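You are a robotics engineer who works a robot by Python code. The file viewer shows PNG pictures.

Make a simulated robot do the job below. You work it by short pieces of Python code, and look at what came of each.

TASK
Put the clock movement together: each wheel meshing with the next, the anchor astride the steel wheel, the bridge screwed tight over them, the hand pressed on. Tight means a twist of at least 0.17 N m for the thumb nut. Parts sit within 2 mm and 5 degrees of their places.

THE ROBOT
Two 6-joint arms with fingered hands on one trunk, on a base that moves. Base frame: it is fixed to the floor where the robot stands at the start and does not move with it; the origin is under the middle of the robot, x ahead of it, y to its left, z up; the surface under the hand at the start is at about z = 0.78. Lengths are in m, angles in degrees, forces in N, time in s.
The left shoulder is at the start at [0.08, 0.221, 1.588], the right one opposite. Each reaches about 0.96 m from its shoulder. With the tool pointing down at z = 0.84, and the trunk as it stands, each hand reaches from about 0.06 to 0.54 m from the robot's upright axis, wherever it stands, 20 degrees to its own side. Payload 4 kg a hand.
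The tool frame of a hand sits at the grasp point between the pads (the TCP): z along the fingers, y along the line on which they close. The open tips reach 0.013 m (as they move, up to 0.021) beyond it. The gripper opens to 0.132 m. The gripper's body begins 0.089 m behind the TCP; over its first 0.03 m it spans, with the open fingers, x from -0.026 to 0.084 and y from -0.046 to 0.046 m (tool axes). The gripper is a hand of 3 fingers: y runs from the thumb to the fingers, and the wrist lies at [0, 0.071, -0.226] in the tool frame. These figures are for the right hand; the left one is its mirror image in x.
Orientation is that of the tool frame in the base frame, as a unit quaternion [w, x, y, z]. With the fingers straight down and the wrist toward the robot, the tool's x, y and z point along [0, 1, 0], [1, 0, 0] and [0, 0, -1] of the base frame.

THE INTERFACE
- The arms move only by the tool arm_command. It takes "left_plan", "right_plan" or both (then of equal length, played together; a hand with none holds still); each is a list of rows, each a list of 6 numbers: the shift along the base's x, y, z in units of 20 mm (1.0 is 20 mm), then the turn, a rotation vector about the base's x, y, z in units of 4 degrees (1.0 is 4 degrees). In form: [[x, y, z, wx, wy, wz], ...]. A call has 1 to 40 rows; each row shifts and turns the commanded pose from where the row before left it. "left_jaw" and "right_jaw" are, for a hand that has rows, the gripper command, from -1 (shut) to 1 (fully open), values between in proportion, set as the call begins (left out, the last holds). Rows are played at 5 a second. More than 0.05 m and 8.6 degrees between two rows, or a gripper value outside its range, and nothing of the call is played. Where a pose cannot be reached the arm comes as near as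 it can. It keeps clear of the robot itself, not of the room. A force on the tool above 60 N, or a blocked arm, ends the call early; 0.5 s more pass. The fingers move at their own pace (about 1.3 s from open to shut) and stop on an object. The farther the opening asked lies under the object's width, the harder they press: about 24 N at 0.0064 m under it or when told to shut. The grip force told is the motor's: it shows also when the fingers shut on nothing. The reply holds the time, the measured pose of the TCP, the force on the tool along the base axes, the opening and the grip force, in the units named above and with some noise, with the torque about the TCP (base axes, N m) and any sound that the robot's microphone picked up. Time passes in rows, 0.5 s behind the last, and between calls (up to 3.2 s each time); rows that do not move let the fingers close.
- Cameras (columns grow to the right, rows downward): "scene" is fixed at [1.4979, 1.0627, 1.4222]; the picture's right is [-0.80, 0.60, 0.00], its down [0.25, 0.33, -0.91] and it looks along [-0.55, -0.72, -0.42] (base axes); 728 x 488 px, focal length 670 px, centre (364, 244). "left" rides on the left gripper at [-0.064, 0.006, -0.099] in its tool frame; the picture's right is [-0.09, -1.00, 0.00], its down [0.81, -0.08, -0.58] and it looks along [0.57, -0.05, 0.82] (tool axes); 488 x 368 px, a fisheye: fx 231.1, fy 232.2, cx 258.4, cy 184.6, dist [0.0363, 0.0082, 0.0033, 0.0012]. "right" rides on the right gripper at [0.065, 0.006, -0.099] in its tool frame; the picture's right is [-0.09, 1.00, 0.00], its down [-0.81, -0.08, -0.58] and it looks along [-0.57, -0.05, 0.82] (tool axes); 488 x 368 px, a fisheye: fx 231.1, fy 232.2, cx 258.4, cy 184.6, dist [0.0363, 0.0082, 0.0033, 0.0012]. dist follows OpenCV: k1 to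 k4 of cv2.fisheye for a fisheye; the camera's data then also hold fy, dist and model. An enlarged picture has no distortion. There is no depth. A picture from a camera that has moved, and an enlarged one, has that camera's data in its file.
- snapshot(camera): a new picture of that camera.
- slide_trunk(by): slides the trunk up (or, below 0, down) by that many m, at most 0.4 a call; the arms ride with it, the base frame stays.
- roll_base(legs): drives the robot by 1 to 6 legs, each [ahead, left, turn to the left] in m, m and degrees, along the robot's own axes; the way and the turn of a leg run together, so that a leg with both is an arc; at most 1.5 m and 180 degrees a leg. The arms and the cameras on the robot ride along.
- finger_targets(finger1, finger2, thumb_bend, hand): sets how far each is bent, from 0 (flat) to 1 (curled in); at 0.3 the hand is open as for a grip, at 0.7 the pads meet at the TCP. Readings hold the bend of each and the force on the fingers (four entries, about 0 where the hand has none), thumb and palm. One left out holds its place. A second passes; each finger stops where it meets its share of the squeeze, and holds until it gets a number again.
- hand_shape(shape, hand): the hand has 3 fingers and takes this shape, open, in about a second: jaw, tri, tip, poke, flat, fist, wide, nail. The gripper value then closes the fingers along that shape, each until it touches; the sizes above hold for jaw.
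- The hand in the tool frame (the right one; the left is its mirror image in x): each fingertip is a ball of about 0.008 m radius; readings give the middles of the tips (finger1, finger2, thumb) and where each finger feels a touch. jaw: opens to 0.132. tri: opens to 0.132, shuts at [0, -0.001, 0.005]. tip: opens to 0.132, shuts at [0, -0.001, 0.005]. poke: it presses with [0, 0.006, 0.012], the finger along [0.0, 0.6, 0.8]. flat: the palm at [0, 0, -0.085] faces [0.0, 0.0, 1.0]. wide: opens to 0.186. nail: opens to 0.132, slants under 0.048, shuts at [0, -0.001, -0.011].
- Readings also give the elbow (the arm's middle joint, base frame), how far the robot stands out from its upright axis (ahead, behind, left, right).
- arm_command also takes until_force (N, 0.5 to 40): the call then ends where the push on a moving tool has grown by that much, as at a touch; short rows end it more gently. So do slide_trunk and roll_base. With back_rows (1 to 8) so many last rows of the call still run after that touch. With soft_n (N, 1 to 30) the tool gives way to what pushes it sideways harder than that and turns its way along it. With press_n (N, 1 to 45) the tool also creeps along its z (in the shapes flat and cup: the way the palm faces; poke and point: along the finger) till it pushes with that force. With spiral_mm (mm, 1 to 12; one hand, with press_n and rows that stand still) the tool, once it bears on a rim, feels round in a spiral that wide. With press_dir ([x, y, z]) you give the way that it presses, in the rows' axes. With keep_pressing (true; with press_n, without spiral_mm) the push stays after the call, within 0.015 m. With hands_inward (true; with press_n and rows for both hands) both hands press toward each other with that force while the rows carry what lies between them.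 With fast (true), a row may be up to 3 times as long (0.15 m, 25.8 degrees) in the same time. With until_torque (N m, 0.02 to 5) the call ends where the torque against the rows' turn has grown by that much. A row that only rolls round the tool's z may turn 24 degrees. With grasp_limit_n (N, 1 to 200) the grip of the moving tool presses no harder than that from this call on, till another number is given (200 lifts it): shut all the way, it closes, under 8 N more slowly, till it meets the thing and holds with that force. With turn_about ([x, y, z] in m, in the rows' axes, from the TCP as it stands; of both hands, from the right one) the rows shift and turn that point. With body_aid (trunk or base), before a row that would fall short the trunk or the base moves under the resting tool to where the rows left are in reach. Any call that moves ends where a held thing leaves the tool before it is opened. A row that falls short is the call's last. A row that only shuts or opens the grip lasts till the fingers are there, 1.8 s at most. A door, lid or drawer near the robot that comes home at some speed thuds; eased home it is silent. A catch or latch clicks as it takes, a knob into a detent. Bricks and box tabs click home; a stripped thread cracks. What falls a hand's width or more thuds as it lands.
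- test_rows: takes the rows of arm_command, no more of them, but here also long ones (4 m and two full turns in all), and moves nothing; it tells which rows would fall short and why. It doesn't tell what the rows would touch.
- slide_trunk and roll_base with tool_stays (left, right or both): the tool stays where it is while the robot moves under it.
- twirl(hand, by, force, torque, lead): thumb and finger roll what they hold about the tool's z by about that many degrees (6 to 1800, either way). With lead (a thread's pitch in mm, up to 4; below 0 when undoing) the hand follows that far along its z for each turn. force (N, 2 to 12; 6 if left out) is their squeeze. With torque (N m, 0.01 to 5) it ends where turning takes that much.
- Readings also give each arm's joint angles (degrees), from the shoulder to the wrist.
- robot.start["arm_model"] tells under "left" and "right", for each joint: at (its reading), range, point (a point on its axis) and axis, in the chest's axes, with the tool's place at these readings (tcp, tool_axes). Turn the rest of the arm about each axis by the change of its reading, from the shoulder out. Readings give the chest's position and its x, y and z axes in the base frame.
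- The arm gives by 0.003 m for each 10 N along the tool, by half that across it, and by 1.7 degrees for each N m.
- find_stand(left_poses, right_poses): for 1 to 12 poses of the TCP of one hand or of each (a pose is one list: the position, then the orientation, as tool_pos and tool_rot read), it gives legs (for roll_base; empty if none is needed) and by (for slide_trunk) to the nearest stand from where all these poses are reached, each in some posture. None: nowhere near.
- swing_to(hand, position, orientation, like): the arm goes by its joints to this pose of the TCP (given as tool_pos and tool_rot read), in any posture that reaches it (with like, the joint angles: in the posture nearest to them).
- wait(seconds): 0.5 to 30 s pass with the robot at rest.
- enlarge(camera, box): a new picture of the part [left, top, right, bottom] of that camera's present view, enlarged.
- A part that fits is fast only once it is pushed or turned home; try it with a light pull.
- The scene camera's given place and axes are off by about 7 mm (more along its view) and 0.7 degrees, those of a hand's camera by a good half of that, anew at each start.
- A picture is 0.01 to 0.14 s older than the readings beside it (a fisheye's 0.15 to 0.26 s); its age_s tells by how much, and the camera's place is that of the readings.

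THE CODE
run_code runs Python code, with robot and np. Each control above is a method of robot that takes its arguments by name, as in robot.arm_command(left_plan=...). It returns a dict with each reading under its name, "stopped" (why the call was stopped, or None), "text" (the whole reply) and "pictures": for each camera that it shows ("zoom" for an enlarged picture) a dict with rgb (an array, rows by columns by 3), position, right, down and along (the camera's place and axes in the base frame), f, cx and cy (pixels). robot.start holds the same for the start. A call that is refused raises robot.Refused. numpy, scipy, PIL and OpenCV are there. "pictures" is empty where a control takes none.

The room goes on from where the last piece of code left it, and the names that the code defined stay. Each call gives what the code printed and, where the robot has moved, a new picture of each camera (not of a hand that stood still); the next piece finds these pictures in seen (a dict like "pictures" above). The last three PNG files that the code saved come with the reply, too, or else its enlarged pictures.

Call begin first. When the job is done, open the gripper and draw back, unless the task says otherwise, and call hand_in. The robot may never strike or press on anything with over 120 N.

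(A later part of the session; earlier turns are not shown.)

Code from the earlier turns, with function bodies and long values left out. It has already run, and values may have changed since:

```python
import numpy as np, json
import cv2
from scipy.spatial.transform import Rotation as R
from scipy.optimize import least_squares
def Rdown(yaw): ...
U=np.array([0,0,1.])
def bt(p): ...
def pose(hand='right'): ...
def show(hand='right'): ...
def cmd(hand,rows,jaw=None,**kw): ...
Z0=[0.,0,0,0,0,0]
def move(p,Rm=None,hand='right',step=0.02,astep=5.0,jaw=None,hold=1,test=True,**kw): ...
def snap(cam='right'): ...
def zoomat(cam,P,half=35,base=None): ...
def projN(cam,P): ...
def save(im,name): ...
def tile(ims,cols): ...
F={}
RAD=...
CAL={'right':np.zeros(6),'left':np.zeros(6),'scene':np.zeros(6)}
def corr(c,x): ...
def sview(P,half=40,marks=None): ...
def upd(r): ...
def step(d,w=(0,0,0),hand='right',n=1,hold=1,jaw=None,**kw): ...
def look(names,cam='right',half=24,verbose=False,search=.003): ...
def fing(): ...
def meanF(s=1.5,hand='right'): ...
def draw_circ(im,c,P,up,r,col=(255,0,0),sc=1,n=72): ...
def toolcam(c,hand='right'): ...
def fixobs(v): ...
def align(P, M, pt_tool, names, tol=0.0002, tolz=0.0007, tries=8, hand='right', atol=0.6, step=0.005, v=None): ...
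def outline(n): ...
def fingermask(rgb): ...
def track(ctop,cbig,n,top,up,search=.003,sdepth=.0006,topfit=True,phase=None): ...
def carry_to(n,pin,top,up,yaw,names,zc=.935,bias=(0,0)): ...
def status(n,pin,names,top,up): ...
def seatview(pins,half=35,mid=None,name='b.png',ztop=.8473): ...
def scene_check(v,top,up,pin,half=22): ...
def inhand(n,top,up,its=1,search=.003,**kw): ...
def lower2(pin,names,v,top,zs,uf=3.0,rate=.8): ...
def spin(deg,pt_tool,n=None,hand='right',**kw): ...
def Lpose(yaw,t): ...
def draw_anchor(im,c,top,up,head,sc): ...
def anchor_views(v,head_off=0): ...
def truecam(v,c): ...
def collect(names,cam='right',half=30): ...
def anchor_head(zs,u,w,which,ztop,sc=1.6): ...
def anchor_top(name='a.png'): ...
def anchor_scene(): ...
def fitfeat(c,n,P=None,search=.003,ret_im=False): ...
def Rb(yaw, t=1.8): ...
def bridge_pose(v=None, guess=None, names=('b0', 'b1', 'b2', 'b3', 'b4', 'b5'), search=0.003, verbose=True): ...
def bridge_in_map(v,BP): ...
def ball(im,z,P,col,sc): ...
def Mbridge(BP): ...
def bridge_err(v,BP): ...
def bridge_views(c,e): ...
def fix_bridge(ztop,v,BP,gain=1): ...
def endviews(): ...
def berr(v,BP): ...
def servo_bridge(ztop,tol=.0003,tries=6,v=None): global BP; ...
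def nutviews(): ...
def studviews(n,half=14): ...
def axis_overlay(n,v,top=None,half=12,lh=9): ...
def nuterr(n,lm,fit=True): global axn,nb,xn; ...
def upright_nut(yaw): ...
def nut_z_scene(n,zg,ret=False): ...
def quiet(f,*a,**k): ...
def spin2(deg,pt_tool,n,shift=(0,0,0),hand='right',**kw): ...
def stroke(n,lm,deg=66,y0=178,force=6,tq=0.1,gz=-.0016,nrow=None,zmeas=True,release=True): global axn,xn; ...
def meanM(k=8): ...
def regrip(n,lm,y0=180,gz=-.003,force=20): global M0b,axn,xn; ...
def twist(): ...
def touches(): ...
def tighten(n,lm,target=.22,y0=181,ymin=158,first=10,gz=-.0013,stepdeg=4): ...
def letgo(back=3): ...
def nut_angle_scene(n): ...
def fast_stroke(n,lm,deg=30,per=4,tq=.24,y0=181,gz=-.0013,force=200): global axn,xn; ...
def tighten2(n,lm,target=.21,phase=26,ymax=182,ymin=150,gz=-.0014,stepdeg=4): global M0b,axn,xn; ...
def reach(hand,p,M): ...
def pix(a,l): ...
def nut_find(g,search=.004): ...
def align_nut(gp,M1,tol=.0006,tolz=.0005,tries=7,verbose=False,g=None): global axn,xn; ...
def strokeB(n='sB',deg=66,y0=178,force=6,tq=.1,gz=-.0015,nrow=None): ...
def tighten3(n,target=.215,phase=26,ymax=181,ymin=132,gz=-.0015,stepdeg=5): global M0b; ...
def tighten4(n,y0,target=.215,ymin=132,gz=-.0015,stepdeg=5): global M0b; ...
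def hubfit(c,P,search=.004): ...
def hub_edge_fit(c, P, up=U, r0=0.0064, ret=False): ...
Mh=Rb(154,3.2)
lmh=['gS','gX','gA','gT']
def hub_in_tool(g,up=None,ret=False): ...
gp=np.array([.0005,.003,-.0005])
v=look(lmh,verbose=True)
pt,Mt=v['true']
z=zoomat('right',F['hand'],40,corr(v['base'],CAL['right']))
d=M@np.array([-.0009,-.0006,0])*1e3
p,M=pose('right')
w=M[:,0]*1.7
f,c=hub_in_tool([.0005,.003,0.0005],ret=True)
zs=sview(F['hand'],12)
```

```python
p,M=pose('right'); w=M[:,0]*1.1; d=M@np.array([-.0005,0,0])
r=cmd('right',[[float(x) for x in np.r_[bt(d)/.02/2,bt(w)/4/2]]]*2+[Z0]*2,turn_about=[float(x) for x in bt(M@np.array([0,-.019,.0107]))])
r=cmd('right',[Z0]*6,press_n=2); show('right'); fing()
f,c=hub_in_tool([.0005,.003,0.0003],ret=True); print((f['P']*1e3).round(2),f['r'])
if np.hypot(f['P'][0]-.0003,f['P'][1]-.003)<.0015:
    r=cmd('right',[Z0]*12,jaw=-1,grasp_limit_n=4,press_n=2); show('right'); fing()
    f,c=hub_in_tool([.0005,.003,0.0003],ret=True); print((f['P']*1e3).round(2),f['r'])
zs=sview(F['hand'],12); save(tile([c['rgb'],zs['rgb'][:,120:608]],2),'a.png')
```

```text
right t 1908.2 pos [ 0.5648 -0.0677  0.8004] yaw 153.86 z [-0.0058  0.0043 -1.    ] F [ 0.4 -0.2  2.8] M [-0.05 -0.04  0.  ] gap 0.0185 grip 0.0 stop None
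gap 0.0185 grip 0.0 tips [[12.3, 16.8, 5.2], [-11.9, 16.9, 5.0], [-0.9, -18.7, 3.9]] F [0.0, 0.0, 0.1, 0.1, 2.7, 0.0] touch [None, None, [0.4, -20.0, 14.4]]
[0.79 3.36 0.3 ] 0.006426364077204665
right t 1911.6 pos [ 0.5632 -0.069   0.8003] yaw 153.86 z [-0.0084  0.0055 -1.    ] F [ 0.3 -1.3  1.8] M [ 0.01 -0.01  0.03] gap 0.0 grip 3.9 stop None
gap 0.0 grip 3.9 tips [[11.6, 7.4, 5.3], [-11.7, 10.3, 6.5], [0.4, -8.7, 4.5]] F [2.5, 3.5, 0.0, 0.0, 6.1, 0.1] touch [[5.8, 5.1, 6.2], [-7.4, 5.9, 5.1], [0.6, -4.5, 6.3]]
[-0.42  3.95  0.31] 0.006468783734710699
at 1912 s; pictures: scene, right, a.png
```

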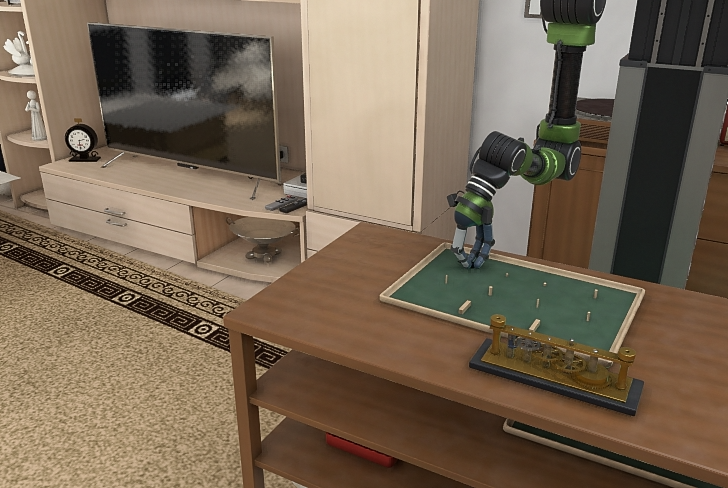

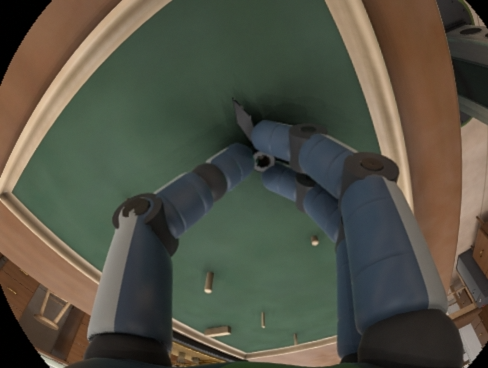

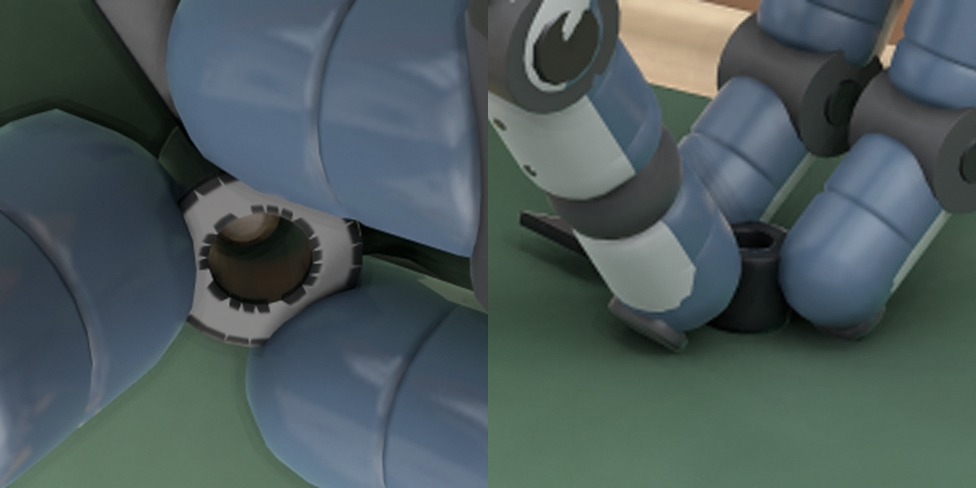

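```python
r=step([0,0,4],n=5,hold=3); show('right'); fing()
f,c=hub_in_tool([0,.004,0.0003],ret=True); print((f['P']*1e3).round(2),f['r'])
zs=sview(F['hand'],12); save(tile([c['rgb'],zs['rgb'][:,120:608]],2),'a.png')
```

```text
right t 1913.3 pos [ 0.5631 -0.069   0.8028] yaw 153.86 z [-0.0084  0.0055 -1.    ] F [-0.  -0.8 -0.8] M [ 0.02 -0.02  0.  ] gap 0.0008 grip 3.8 stop None
gap 0.0008 grip 3.8 tips [[11.6, 7.4, 5.3], [-11.2, 9.5, 5.8], [-0.1, -9.6, 4.8]] F [2.3, 4.2, 0.1, 0.0, 4.6, 0.0] touch [[6.1, 5.0, 5.9], [-6.8, 5.1, 5.4], [-0.9, -2.9, 4.5]]
[-0.77  3.76  0.3 ] 0.006307756123829577
at 1913 s; pictures: scene, a.png
```

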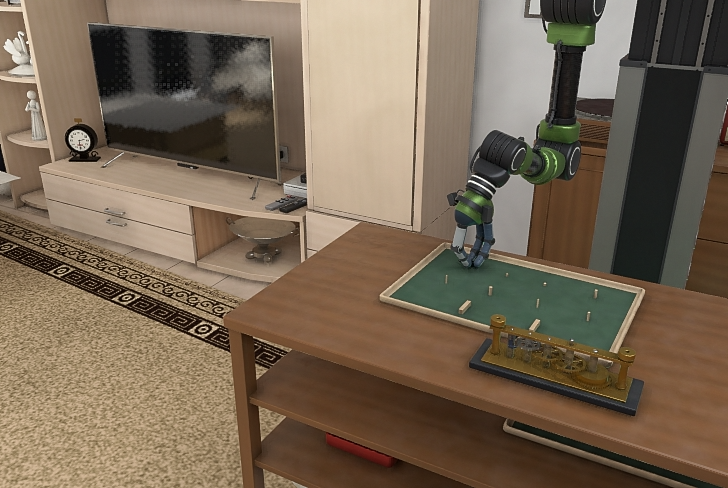

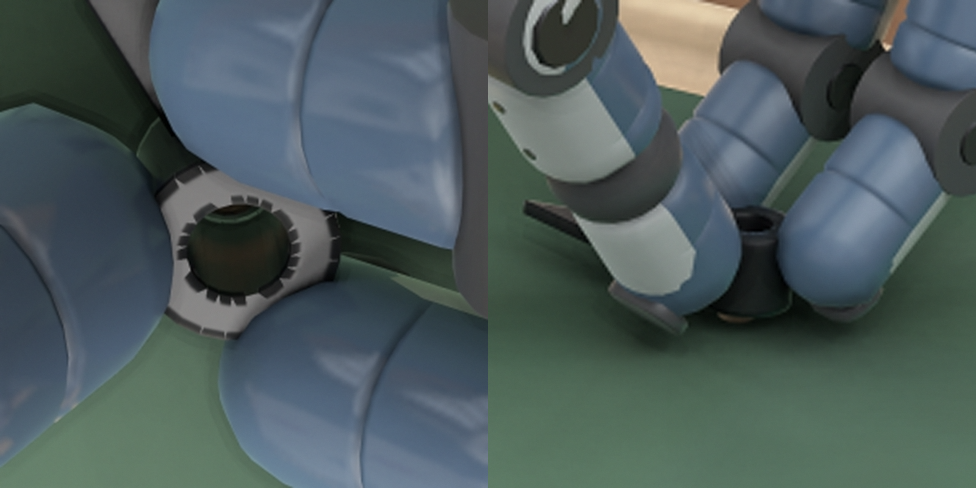

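```python
r=step([0,0,8],n=5,hold=3); show('right'); fing()
def hubz(): return zoomat('right',np.array([0.003,.002,0.003]),34,toolcam(snap()))
z1=hubz(); upd(robot.wait(seconds=4)); fing(); z2=hubz()
zs=sview(F['hand']+[0,0,.01],12); save(tile([z1['rgb'],z2['rgb'],zs['rgb'][:,120:608]],3),'a.png')
```

```text
right t 1915.0 pos [ 0.5627 -0.0686  0.8118] yaw 153.86 z [-0.0084  0.0055 -1.    ] F [ 0.5  1.  -0.1] M [ 0.01 -0.01  0.  ] gap 0.0008 grip 3.2 stop None
gap 0.0008 grip 3.2 tips [[11.6, 7.4, 5.3], [-11.2, 9.5, 5.8], [-0.1, -9.6, 4.8]] F [2.4, 4.3, 0.0, 0.0, 4.6, 0.0] touch [[6.3, 4.4, 5.3], [-7.1, 5.8, 6.0], [-0.7, -3.0, 3.5]]
gap 0.0008 grip 4.4 tips [[11.6, 7.4, 5.3], [-11.2, 9.5, 5.8], [-0.1, -9.6, 4.8]] F [2.4, 4.2, 0.1, 0.0, 4.6, 0.0] touch [[6.2, 5.0, 5.8], [-7.1, 5.6, 4.9], [-1.3, -2.7, 3.9]]
at 1919 s; pictures: scene, right, a.png
```

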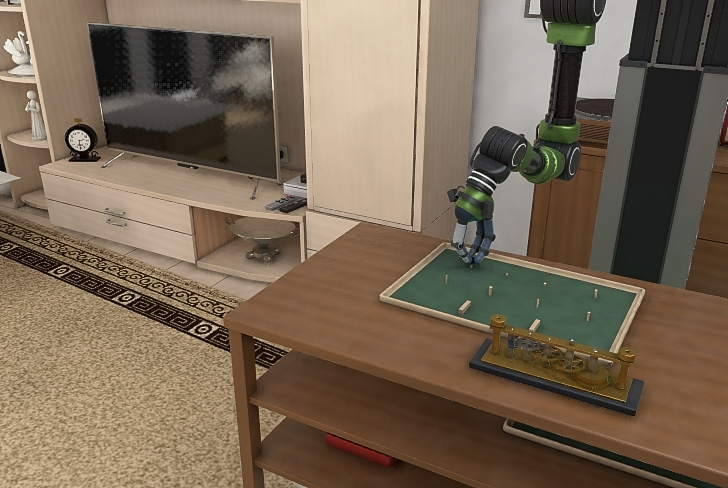

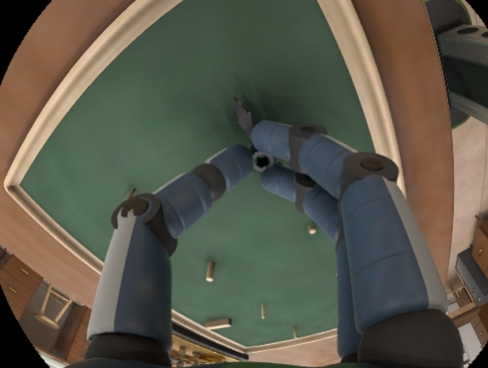

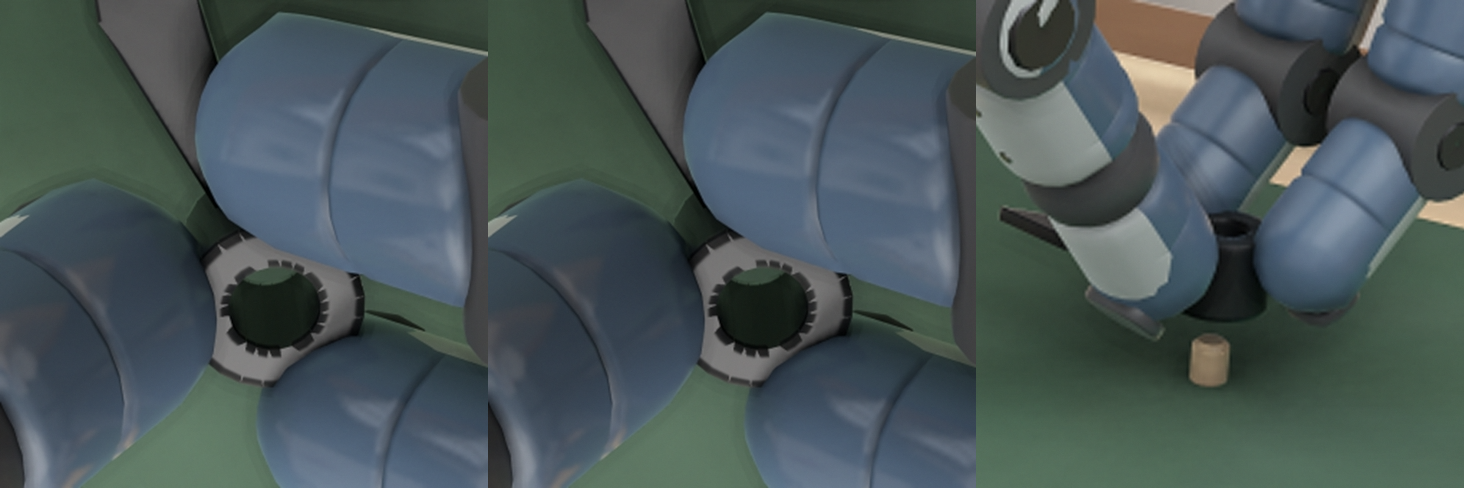

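```python
p,M=pose('right'); move(p+[0,0,.04],None,step=.008); move([0.60,-0.03,0.90],Rdown(154),step=.01)
Mp4=Rdown(150)
move([0.80,0.17,0.90],Mp4,step=.012); fing()
move(F['p4']+[0,0,.022]-Mp4@np.array([-.0008,.0038,.011]),Mp4,step=.008); show('right'); fing()
move([0.66,0.60,0.95],Rdown(160),hand='left',step=.03); move([0.85,0.42,0.925],Lpose(155,15),hand='left',step=.025); show('left')
def hubviews(half=10):
    p,M=pose('right'); P=p+M@np.array([0,.004,.008])
    zs=sview(P,half); cl=corr(snap('left'),CAL['left']); zl=corr(zoomat('left',P,14,cl),CAL['left']); zr=zoomat('right',np.array([0.002,.003,0.004]),24,toolcam(snap()))
    save(tile([zr['rgb'],zs['rgb'][:,120:608],zl['rgb'][::-1,::-1]],3),'a.png'); return toolcam(zr),zs,zl
zr,zs,zl=hubviews()
```

```text
gap 0.0 grip 4.2 tips [[11.6, 7.4, 5.3], [-11.2, 9.5, 5.8], [-0.1, -9.6, 4.8]] F [2.2, 3.6, 0.1, 0.0, 3.9, 0.0] touch [[6.0, 5.2, 6.6], [-7.5, 5.2, 5.2], [-0.4, -2.5, 4.9]]
right t 1931.8 pos [0.8699 0.2047 0.8947] yaw 149.64 z [-0.0018  0.0057 -1.    ] F [-0.4  0.4  0.5] M [0.03 0.01 0.02] gap 0.0 grip 4.4 stop None
gap 0.0 grip 4.4 tips [[11.6, 7.4, 5.3], [-11.2, 9.5, 5.8], [-0.1, -9.6, 4.8]] F [2.2, 3.6, 0.0, 0.1, 3.8, 0.0] touch [[5.6, 4.8, 6.2], [-7.7, 4.4, 4.8], [-1.0, -3.0, 5.8]]
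left t 1936.6 pos [0.8503 0.4196 0.9237] yaw 154.53 z [-0.1158 -0.2305 -0.9662] F [-0.3  0.5  0.3] M [ 0.   -0.02 -0.01] gap 0.1321 grip 0.1 stop None
at 1937 s; pictures: scene, right, left, a.png
```

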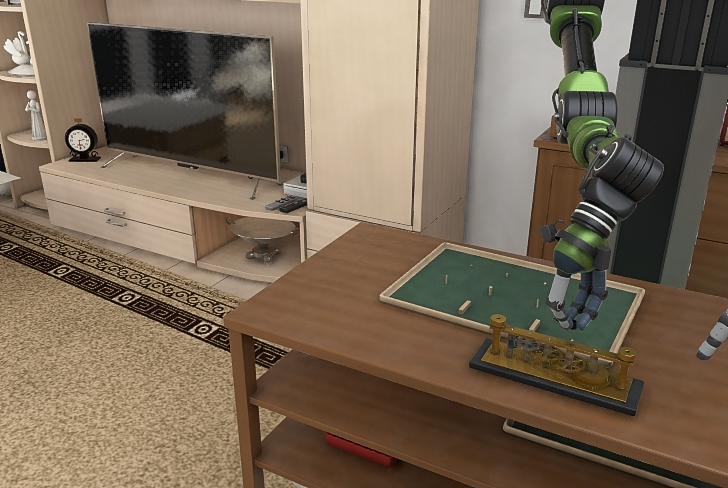

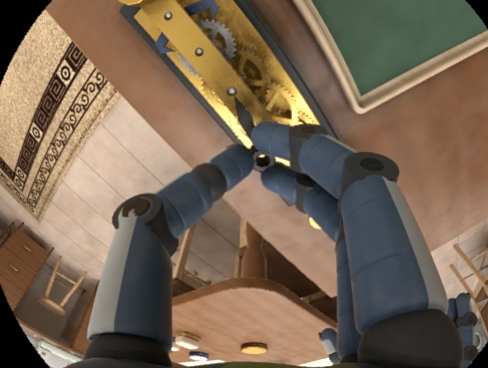

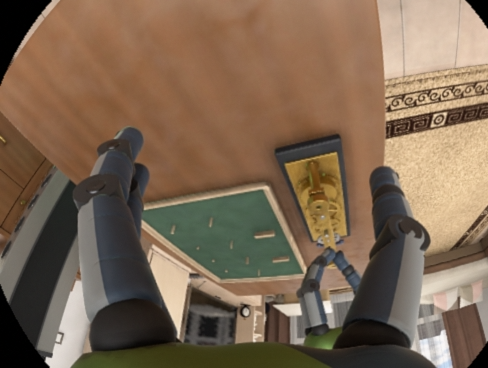

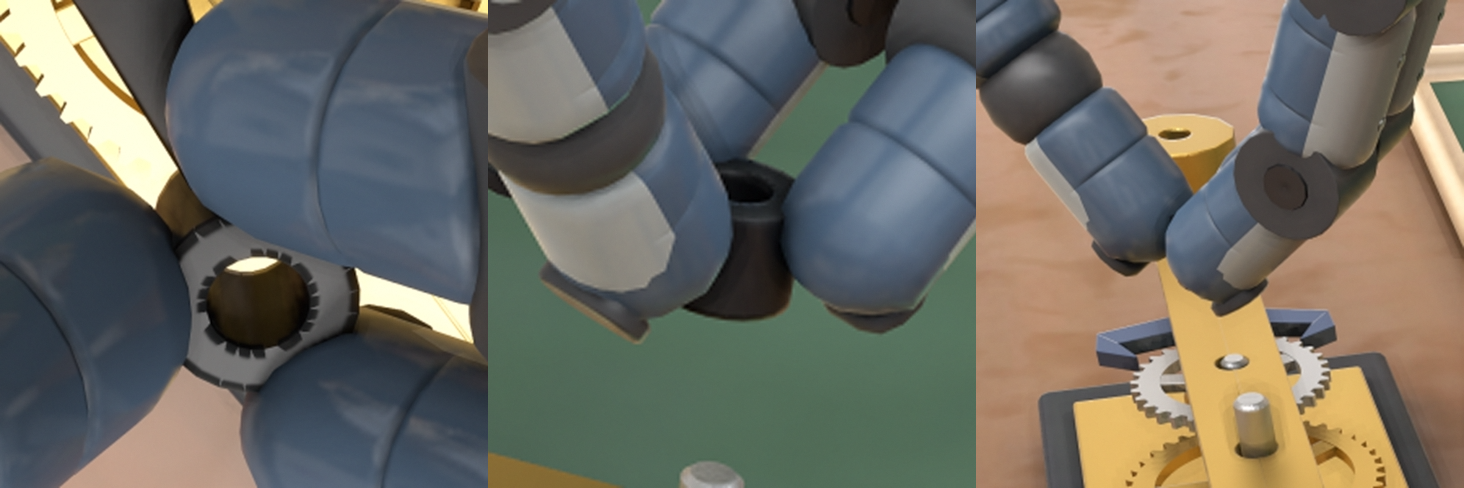

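```python
def big(im,box,sc,gam=.6):
    x0,y0,x1,y1=box; o=cv2.resize(im[y0:y1,x0:x1],None,fx=sc,fy=sc,interpolation=cv2.INTER_CUBIC); return (255*(o/255.)**gam).astype(np.uint8)
save(big(zr['rgb'],(140,160,380,400),4),'a.png'); save(big(zs['rgb'],(280,130,480,330),4),'b.png')
```

```text
at 1937 s; pictures: a.png, b.png
```

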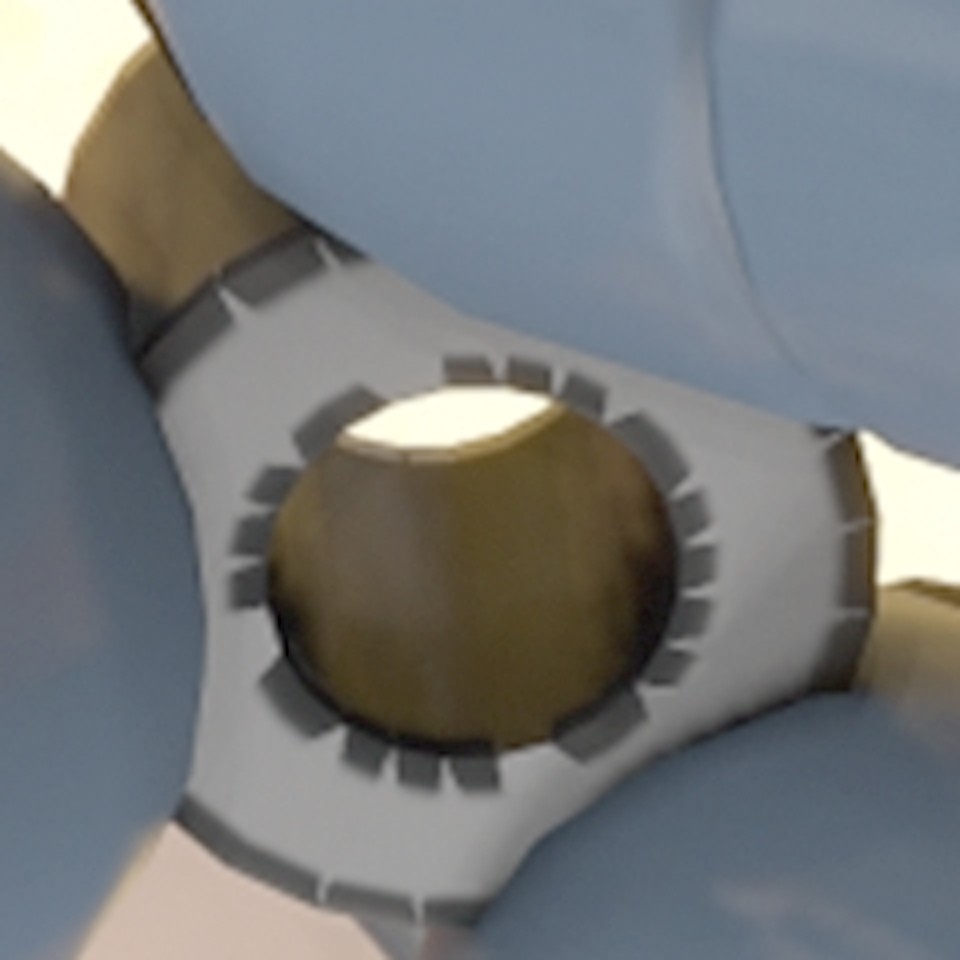

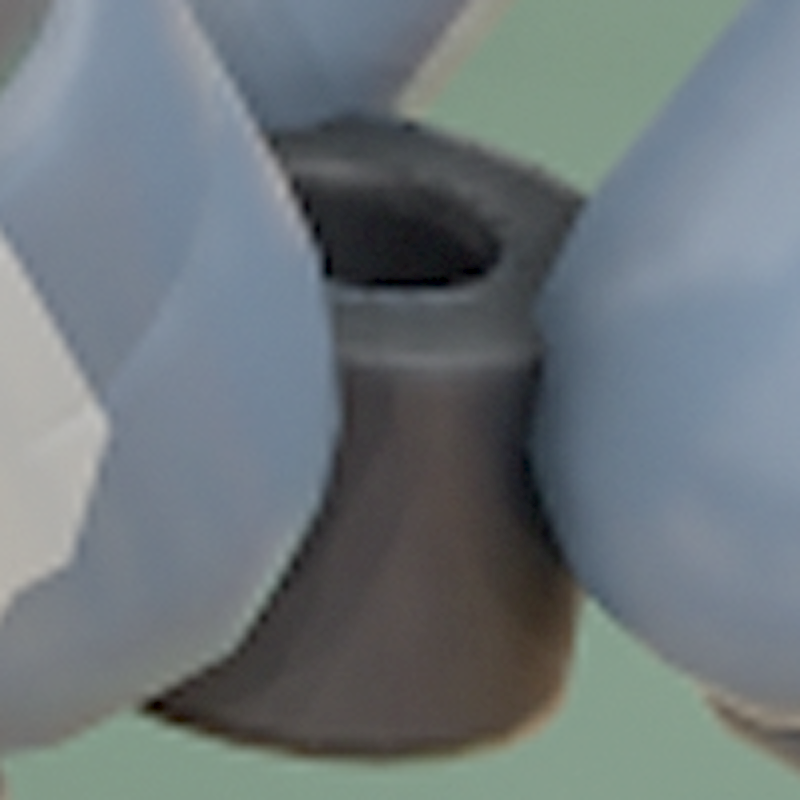

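```python
def cv_(pts,x0,y0,sc=4): return np.array([[x0+(X+.5)/sc-.5,y0+(Y+.5)/sc-.5] for X,Y in pts])
Rt=cv_([(138,355),(218,275),(300,228),(858,432),(874,520),(874,612),(855,688),(176,820),(235,868),(322,905),(418,922)],140,160)
Rb_=cv_([(268,575),(283,650),(345,722),(420,753),(490,756),(560,735),(640,672),(678,580),(665,490),(610,425),(550,396),(470,386),(390,403),(335,437),(290,500)],140,160)
Rbb=cv_([(338,440),(410,462),(480,453),(530,428),(562,405)],140,160)
Rbo=cv_([(66,195),(75,150),(120,75),(152,42)],140,160)
Sb_=cv_([(500,252),(390,288),(380,178),(460,280),(460,205)],280,130); So=cv_([(400,118),(500,158),(580,203),(430,366)],280,130); Sbo=cv_([(140,710),(250,745),(380,758),(480,748),(550,715),(567,690)],280,130)
pR,MR=pose('right'); tt=np.linspace(0,2*np.pi,241)
def circ_d(cam,C,Rm,r,pts,tf=None,off=(0,0)):
    Q=C+r*(np.cos(tt)[:,None]*Rm[:,0]+np.sin(tt)[:,None]*Rm[:,1])
    if tf: Q=tf[0]+Q@tf[1].T
    u,v_=projN(cam,Q); uv=np.stack([u+off[0],v_+off[1]],1); out=[]
    for p in pts:
        d=np.linalg.norm(uv-p,axis=1); i=d[:-1].argmin(); t=uv[(i+1)%240]-uv[i-1 if i else 239]; t/=np.linalg.norm(t); out.append((p-uv[i])@[t[1],-t[0]])
    return np.array(out)
def fh(x):
    C=x[:3]; Rm=R.from_rotvec([x[3],x[4],0]).as_matrix(); rb=x[5]; B=C+Rm[:,2]*x[6]; tf=(pR,MR); o=x[7:9]
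    return np.concatenate([circ_d(zr,C,Rm,.00647,Rt),circ_d(zr,C,Rm,rb,Rb_),circ_d(zr,B,Rm,rb,Rbb),circ_d(zr,B,Rm,.00647,Rbo),
        circ_d(zs,C,Rm,rb,Sb_,tf,o)*.7,circ_d(zs,C,Rm,.00647,So,tf,o)*.7,circ_d(zs,B,Rm,.00647,Sbo,tf,o),[(x[6]-.0098)/.0005,(x[2]-.0003)/.0007]])
so=least_squares(fh,[-.0008,.0038,.0003,0,0,.0033,.0098,0,0],x_scale=[1e-3]*3+[.05,.05,1e-3,1e-3,5,5],loss='soft_l1',diff_step=None)
x=so.x; axh=R.from_rotvec([x[3],x[4],0]).as_matrix()[:,2]; ht=x[:3].copy(); hb=ht+axh*(x[6]+.0005)
print('top',(ht*1e3).round(2),'tilt',np.degrees(x[3:5]).round(1),'rb %.2f L %.2f'%(x[5]*1e3,x[6]*1e3),'off',x[7:].round(1),'bottom',(hb*1e3).round(2)); print(so.fun.round(1))
```

```text
top [-0.4   3.89  0.85] tilt [ 3.4 -2.1] rb 3.26 L 10.69 off [-7.4 -1.7] bottom [-0.81  3.21 12.01]
[ 0.5  1.1  1.  -0.7 -1.6 -0.3  1.  -1.  -0.2 -0.8 -1.3 -0.6  0.   0.5  0.7  0.7  0.2 -0.  -0.   0.5  0.2 -0.4 -0.6 -0.3 -0.4 -1.4 -0.2  0.8  0.5 -0.3 -0.1
 -1.2  0.6  0.7  0.2  0.9 -1.1 -0.2 -1.1  0.5  0.7 -0.8 -0.9  1.6  0.1  0.3 -0.1 -0.1 -0.   0.   1.8  0.8]
at 1937 s; pictures: none, as the robot has not moved
```

```python
def upright_ax(yaw,ax):
    M0=Rdown(yaw); a=M0@ax; w=np.cross(a,-U); return R.from_rotvec(w/np.linalg.norm(w)*np.arcsin(np.linalg.norm(w))).as_matrix()@M0
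Mu=upright_ax(150,axh); P4=np.array([F['p4'][0],F['p4'][1],.8622])
for k in '123': F['g'+k]=F['p'+k].copy(); RAD['g'+k]=RAD['p'+k]-.00005
lm4=['p1','p2','p3','g1','g2','g3','gA','gT']
move(P4+[0,0,.010]-Mu@hb,Mu,step=.004,astep=2); v=look(lm4,verbose=True); pt,Mt=v['true']; print(((pt+Mt@hb-P4)*1e3).round(2))
v=align(P4+[0,0,.004],Mu,hb,lm4,tol=.0003,tolz=.001,tries=8,v=v,step=.003,atol=.7); show('right'); v=look(lm4,verbose=True)
zr,zs,zl=hubviews()
```

```text
loc [-0.51 -0.62 -0.17] [-0.04  0.01  0.38] {'p1': 0.04, 'g3': 0.04}
[ 0.71 -0.5   9.04]
 align 0 err [ 0.71 -0.5   5.04] ang [0.13 0.06 0.46] n 6
 align 1 err [-0.22 -0.27 -0.02] ang [-0.05  0.03  0.2 ] n 6
 align 2 err [-0.22 -0.31 -0.19] ang [-0.02  0.04  0.29] n 6
 align 3 err [-0.96  0.35  0.73] ang [0.05 0.01 0.31] n 6
 align 4 err [-0.39  0.01  0.02] ang [0.07 0.   0.37] n 6
 align 5 err [ 0.21  0.16 -0.14] ang [0.04 0.03 0.37] n 6
right t 1942.0 pos [0.8691 0.2056 0.8782] yaw 149.98 z [-0.0696  0.0006 -0.9976] F [ 0.6 -0.4 -0.1] M [ 0.02 -0.02 -0.01] gap 0.0 grip 4.2 stop None
loc [-1.24 -0.24 -0.53] [-0.07  0.01  0.28] {'p1': 0.03, 'p2': 0.17, 'g3': 0.14}
at 1942 s; pictures: scene, right, a.png
```

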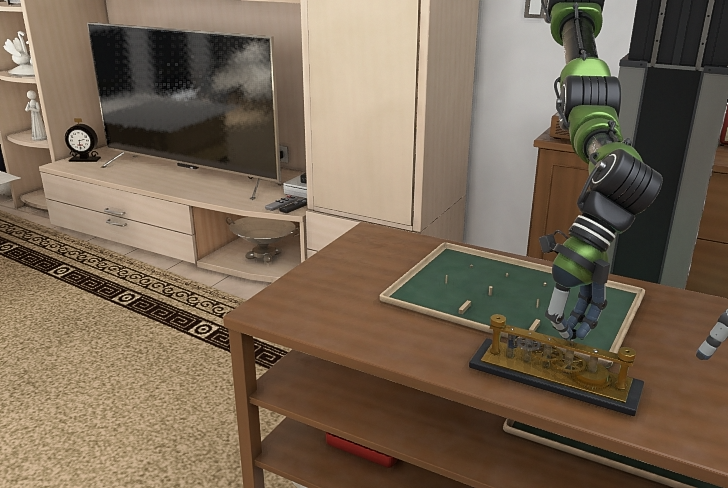

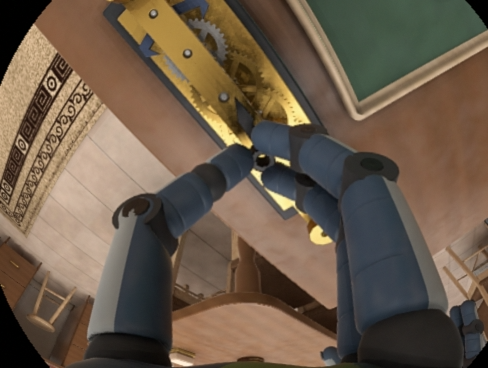

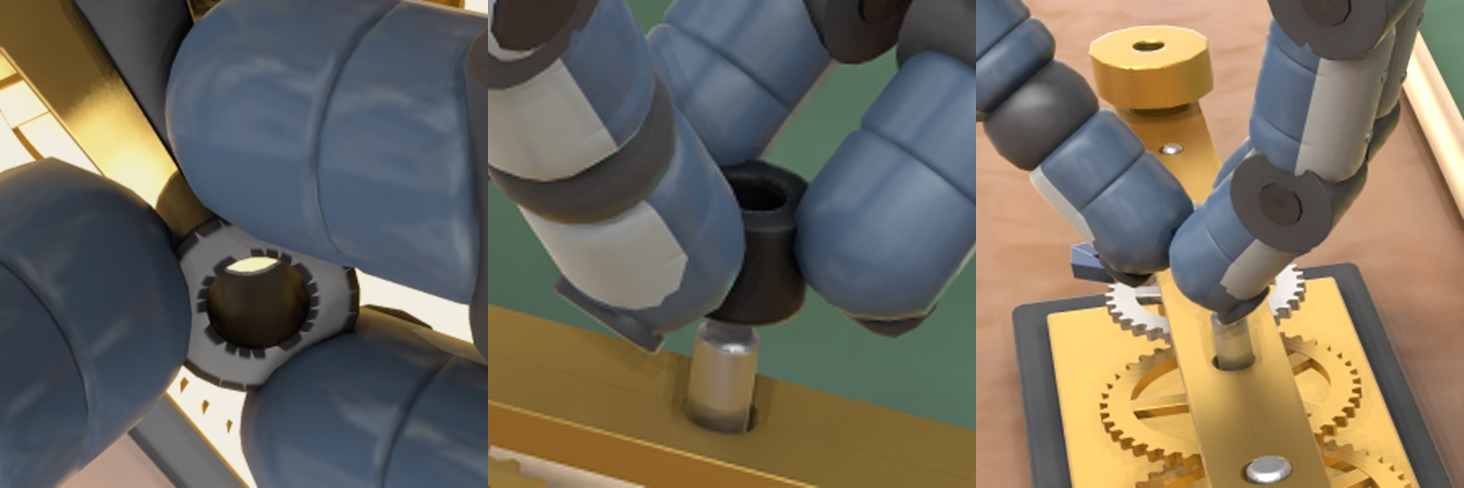

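```python
def hub_scene(v=None,name='a.png'):
    zs=sview(P4+[0,0,.003],9); sc=2; im=(255*(cv2.resize(zs['rgb'],None,fx=sc,fy=sc,interpolation=cv2.INTER_CUBIC)/255.)**.7).astype(np.uint8)
    draw_circ(im,zs,P4-[0,0,.0008],U,.003,sc=sc,n=20,col=(255,0,0)); draw_circ(im,zs,P4-[0,0,.0084],U,.003,sc=sc,n=20,col=(255,0,0))
    if v is not None:
        pt,Mt=v['true']; ax=Mt@axh
        draw_circ(im,zs,pt+Mt@hb-ax*.0005,-ax,.00647,sc=sc,n=36,col=(0,255,255)); draw_circ(im,zs,pt+Mt@ht,-ax,.00326,sc=sc,n=20,col=(0,255,255))
        print('bottom',((pt+Mt@hb-P4)*1e3).round(2),'top',((pt+Mt@ht-P4)*1e3).round(2))
    save(im[:,330:1130],name); return zs
zs=hub_scene(v)
```

```text
bottom [0.34 0.2  3.8 ] top [ 0.34  0.2  14.99]
at 1942 s; pictures: a.png
```

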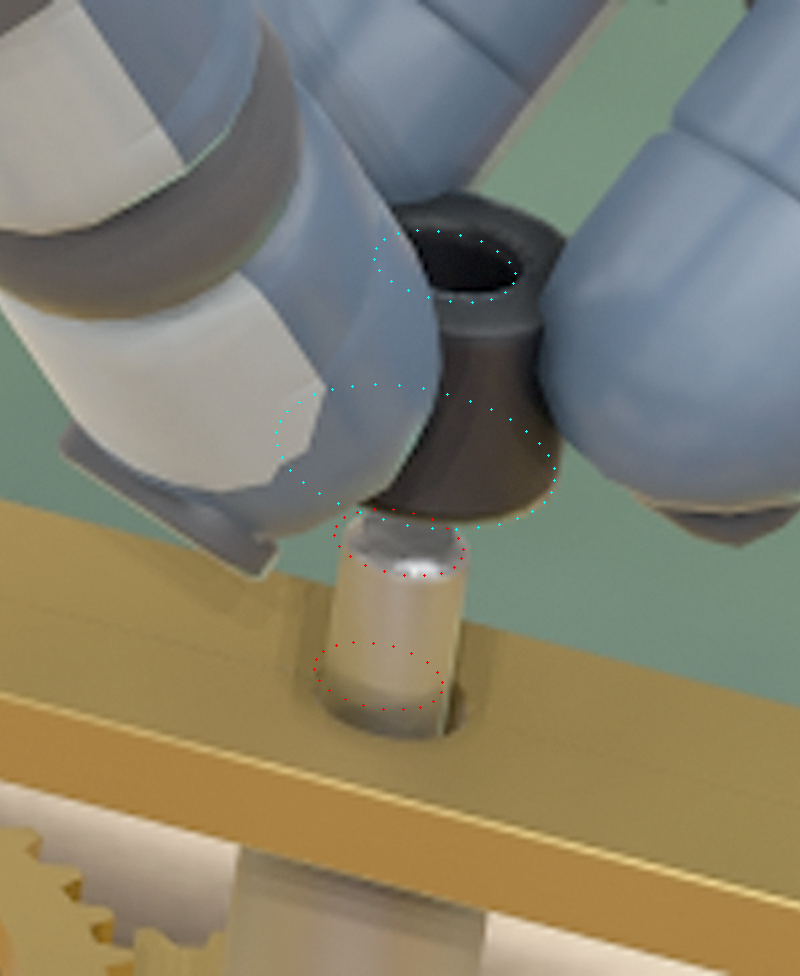

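```python
r=step([-0.2,-0.1,-3],n=5,hold=2,until_force=2); v=look(lm4); pt,Mt=v['true']; e=(pt+Mt@hb-P4)*1e3; print(e.round(2))
if np.hypot(*e[:2])>.45 and not r['stopped']:
    v=align(P4+[0,0,.0012],Mu,hb,lm4,tol=.00035,tolz=.0008,tries=6,v=v,step=.002,atol=1); pt,Mt=v['true']; e=(pt+Mt@hb-P4)*1e3
r=step([-e[0]*.6,-e[1]*.6,-4.5],n=9,hold=2,until_force=2); show('right'); fing()
v=look(lm4); zs=hub_scene(v,'b.png'); zr,_,zl=hubviews()
```

```text
[0.65 0.46 0.88]
 align 0 err [ 0.65  0.46 -0.32] ang [0.02 0.04 0.36] n 6
 align 1 err [ 0.27 -0.43 -0.62] ang [ 0.15 -0.    0.34] n 6
 align 2 err [ 0.4   0.36 -0.39] ang [ 0.04 -0.01  0.42] n 6
 align 3 err [ 0.14  0.04 -0.73] ang [ 0.02 -0.    0.31] n 6
right t 1948.3 pos [0.8688 0.2057 0.8721] yaw 149.81 z [-0.0708 -0.0018 -0.9975] F [-0.5  1.  -0.5] M [-0.02 -0.01  0.  ] gap 0.0 grip 4.3 stop None
gap 0.0 grip 4.3 tips [[11.6, 7.4, 5.3], [-11.2, 9.5, 5.8], [-0.1, -9.6, 4.8]] F [2.3, 3.6, 0.0, 0.0, 3.8, 0.1] touch [[6.0, 5.0, 6.6], [-6.2, 4.7, 5.0], [-1.1, -3.6, 4.9]]
bottom [-0.14  0.04 -3.01] top [-0.14  0.05  8.18]
at 1948 s; pictures: scene, right, b.png, a.png
```

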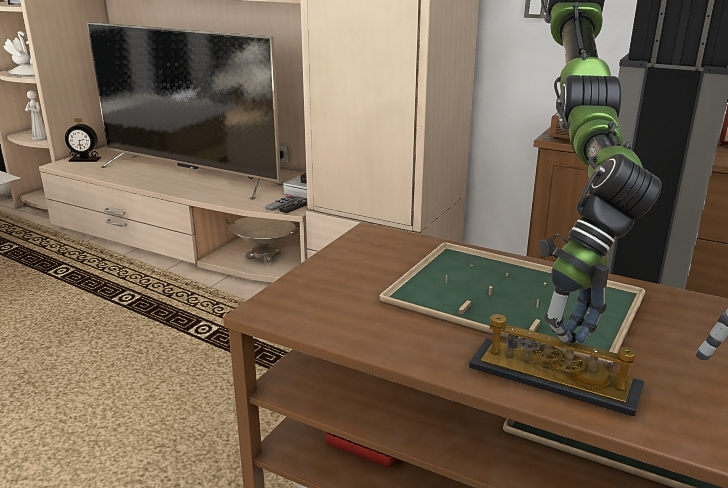

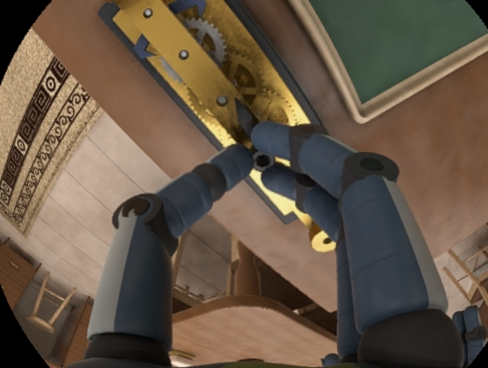

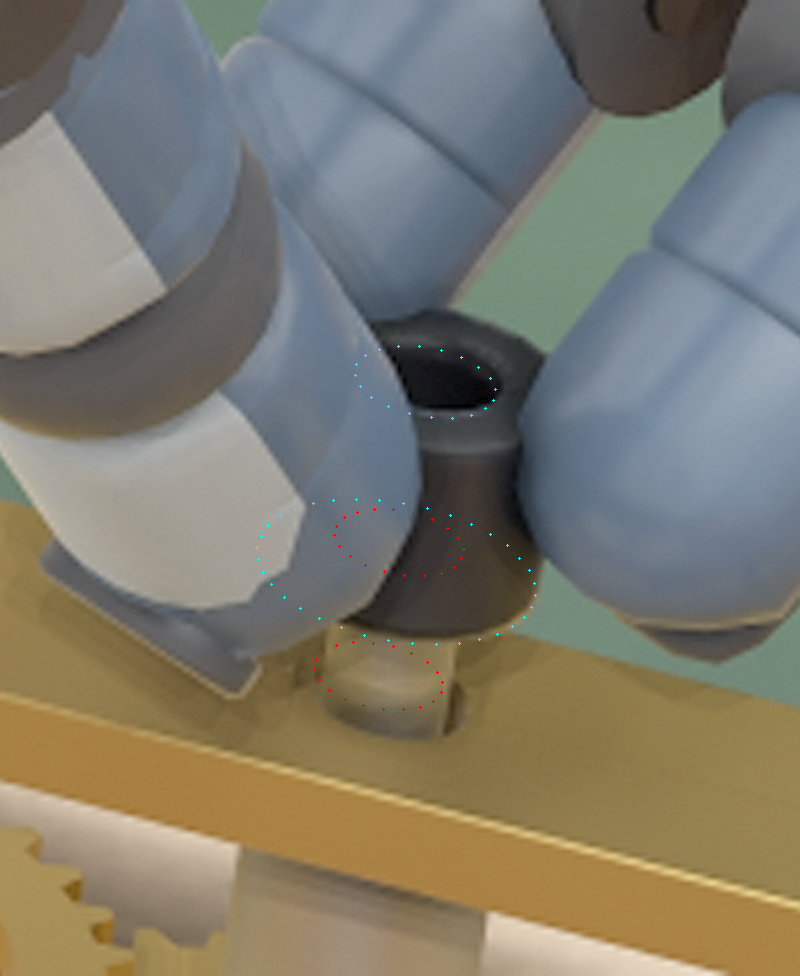

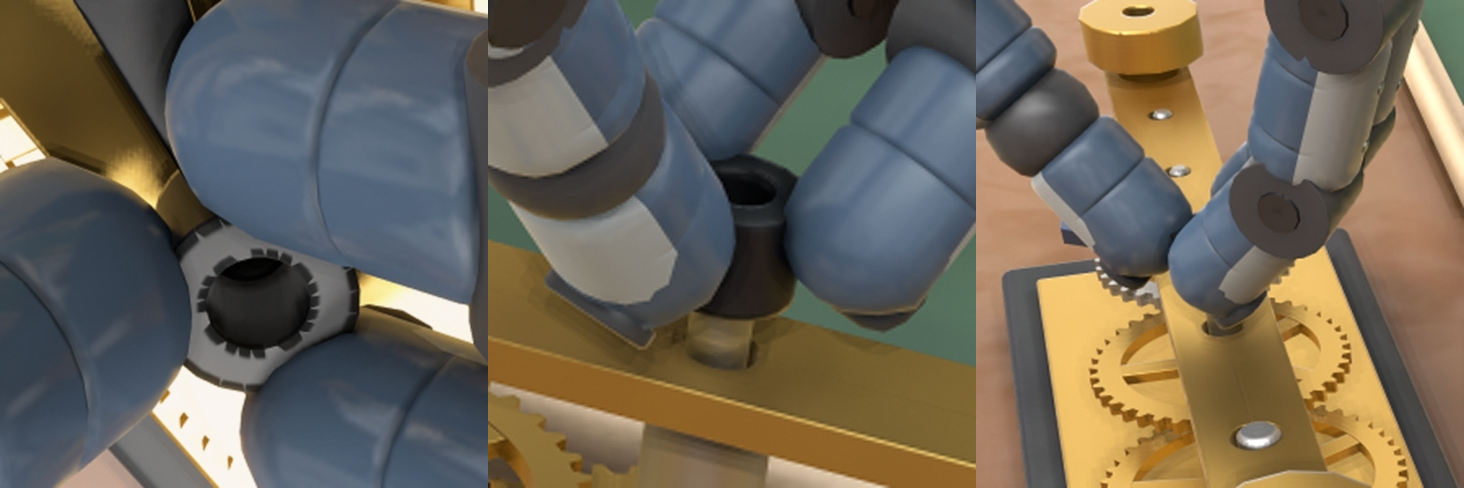

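```python
r=step([0,0,-4],n=8,hold=2,until_force=2.5); show('right'); fing(); print(meanF(1,'right'))
v=look(lm4); zs=hub_scene(v,'b.png'); zr,_,zl=hubviews()
```

```text
right t 1950.5 pos [0.8697 0.2051 0.868 ] yaw 149.81 z [-0.0708 -0.0018 -0.9975] F [-0.1  1.  -0.4] M [-0.02 -0.04  0.01] gap 0.0 grip 4.0 stop None
gap 0.0 grip 4.0 tips [[11.6, 7.4, 5.3], [-11.2, 9.5, 5.8], [-0.1, -9.6, 4.8]] F [2.4, 3.7, 0.0, 0.0, 3.8, 0.0] touch [[5.7, 4.7, 6.3], [-6.8, 5.4, 4.3], [-1.4, -3.0, 5.1]]
[-0.072   0.0105 -0.37  ]
bottom [ 0.12  0.3  -7.84] top [0.12 0.3  3.35]
at 1952 s; pictures: scene, right, b.png, a.png
```

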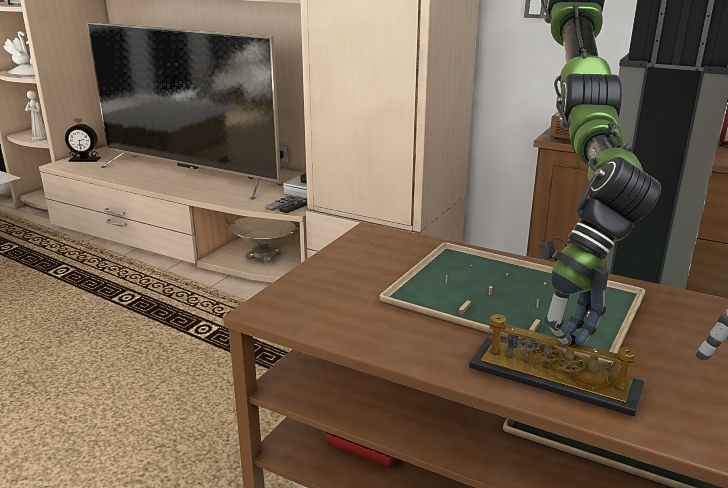

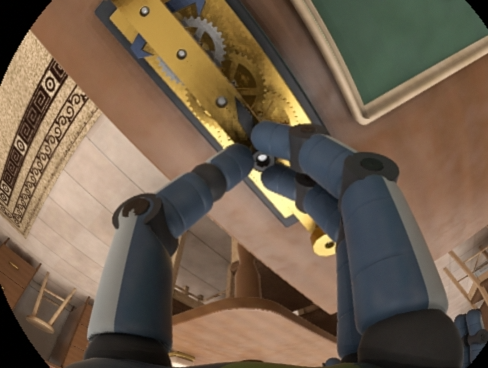

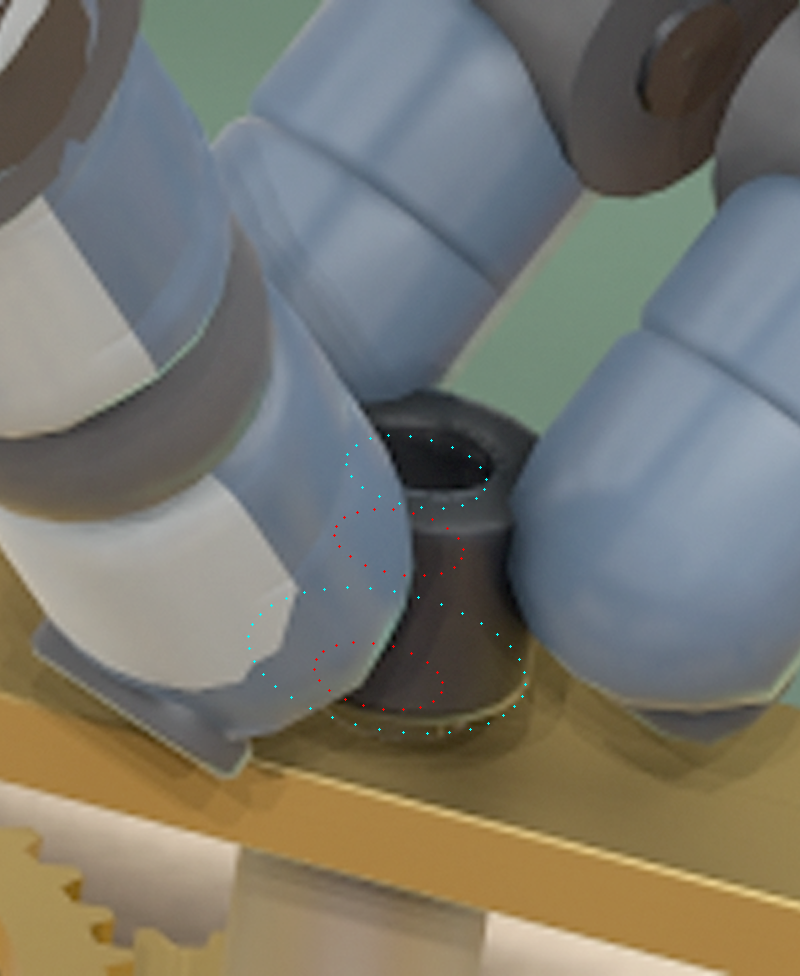

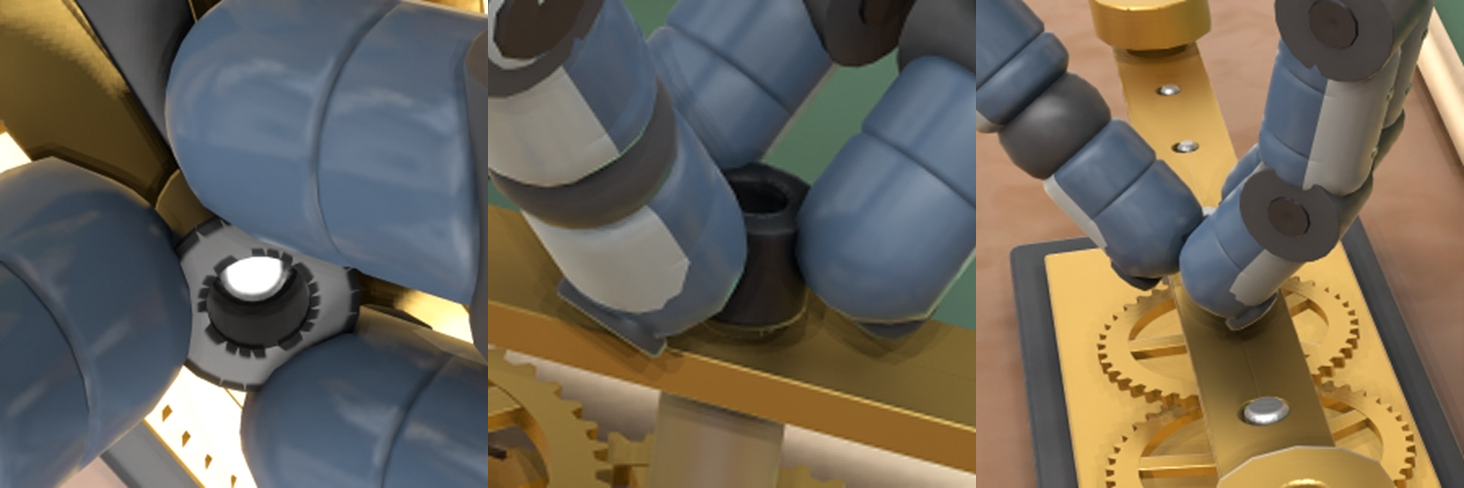

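```python
r=step([0,0,-3],n=8,hold=2,until_force=2.5); show('right'); fing(); print(meanF(1,'right'))
v=look(lm4); zs=hub_scene(v,'b.png'); zr,_,zl=hubviews()
```

```text
STOPPED stopped in row 10 (right hand): the force on the tool changed by as much as was asked; the commanded pose now lies on the row's line, as far along as the tool got
right t 1954.0 pos [0.8696 0.2054 0.8642] yaw 149.90 z [-0.0708 -0.0018 -0.9975] F [-0.3 -0.3  1.9] M [-0.03 -0.02 -0.04] gap 0.0 grip 4.5 stop stopped in row 10 (right hand): the force on the tool changed by as much as was asked; the commanded pose now lies on the row's line, as far along as the tool got
gap 0.0 grip 4.5 tips [[11.6, 7.4, 5.3], [-11.2, 9.5, 5.8], [-0.4, -8.6, 4.0]] F [2.7, 4.1, 0.0, 0.1, 5.7, 0.0] touch [[6.7, 5.7, 6.3], [-7.2, 6.2, 5.7], [1.0, -5.2, 8.4]]
[-0.7402 -0.5005  1.41  ]
bottom [ 0.73  0.17 -9.87] top [0.72 0.17 1.32]
at 1955 s; pictures: scene, b.png, a.png
```

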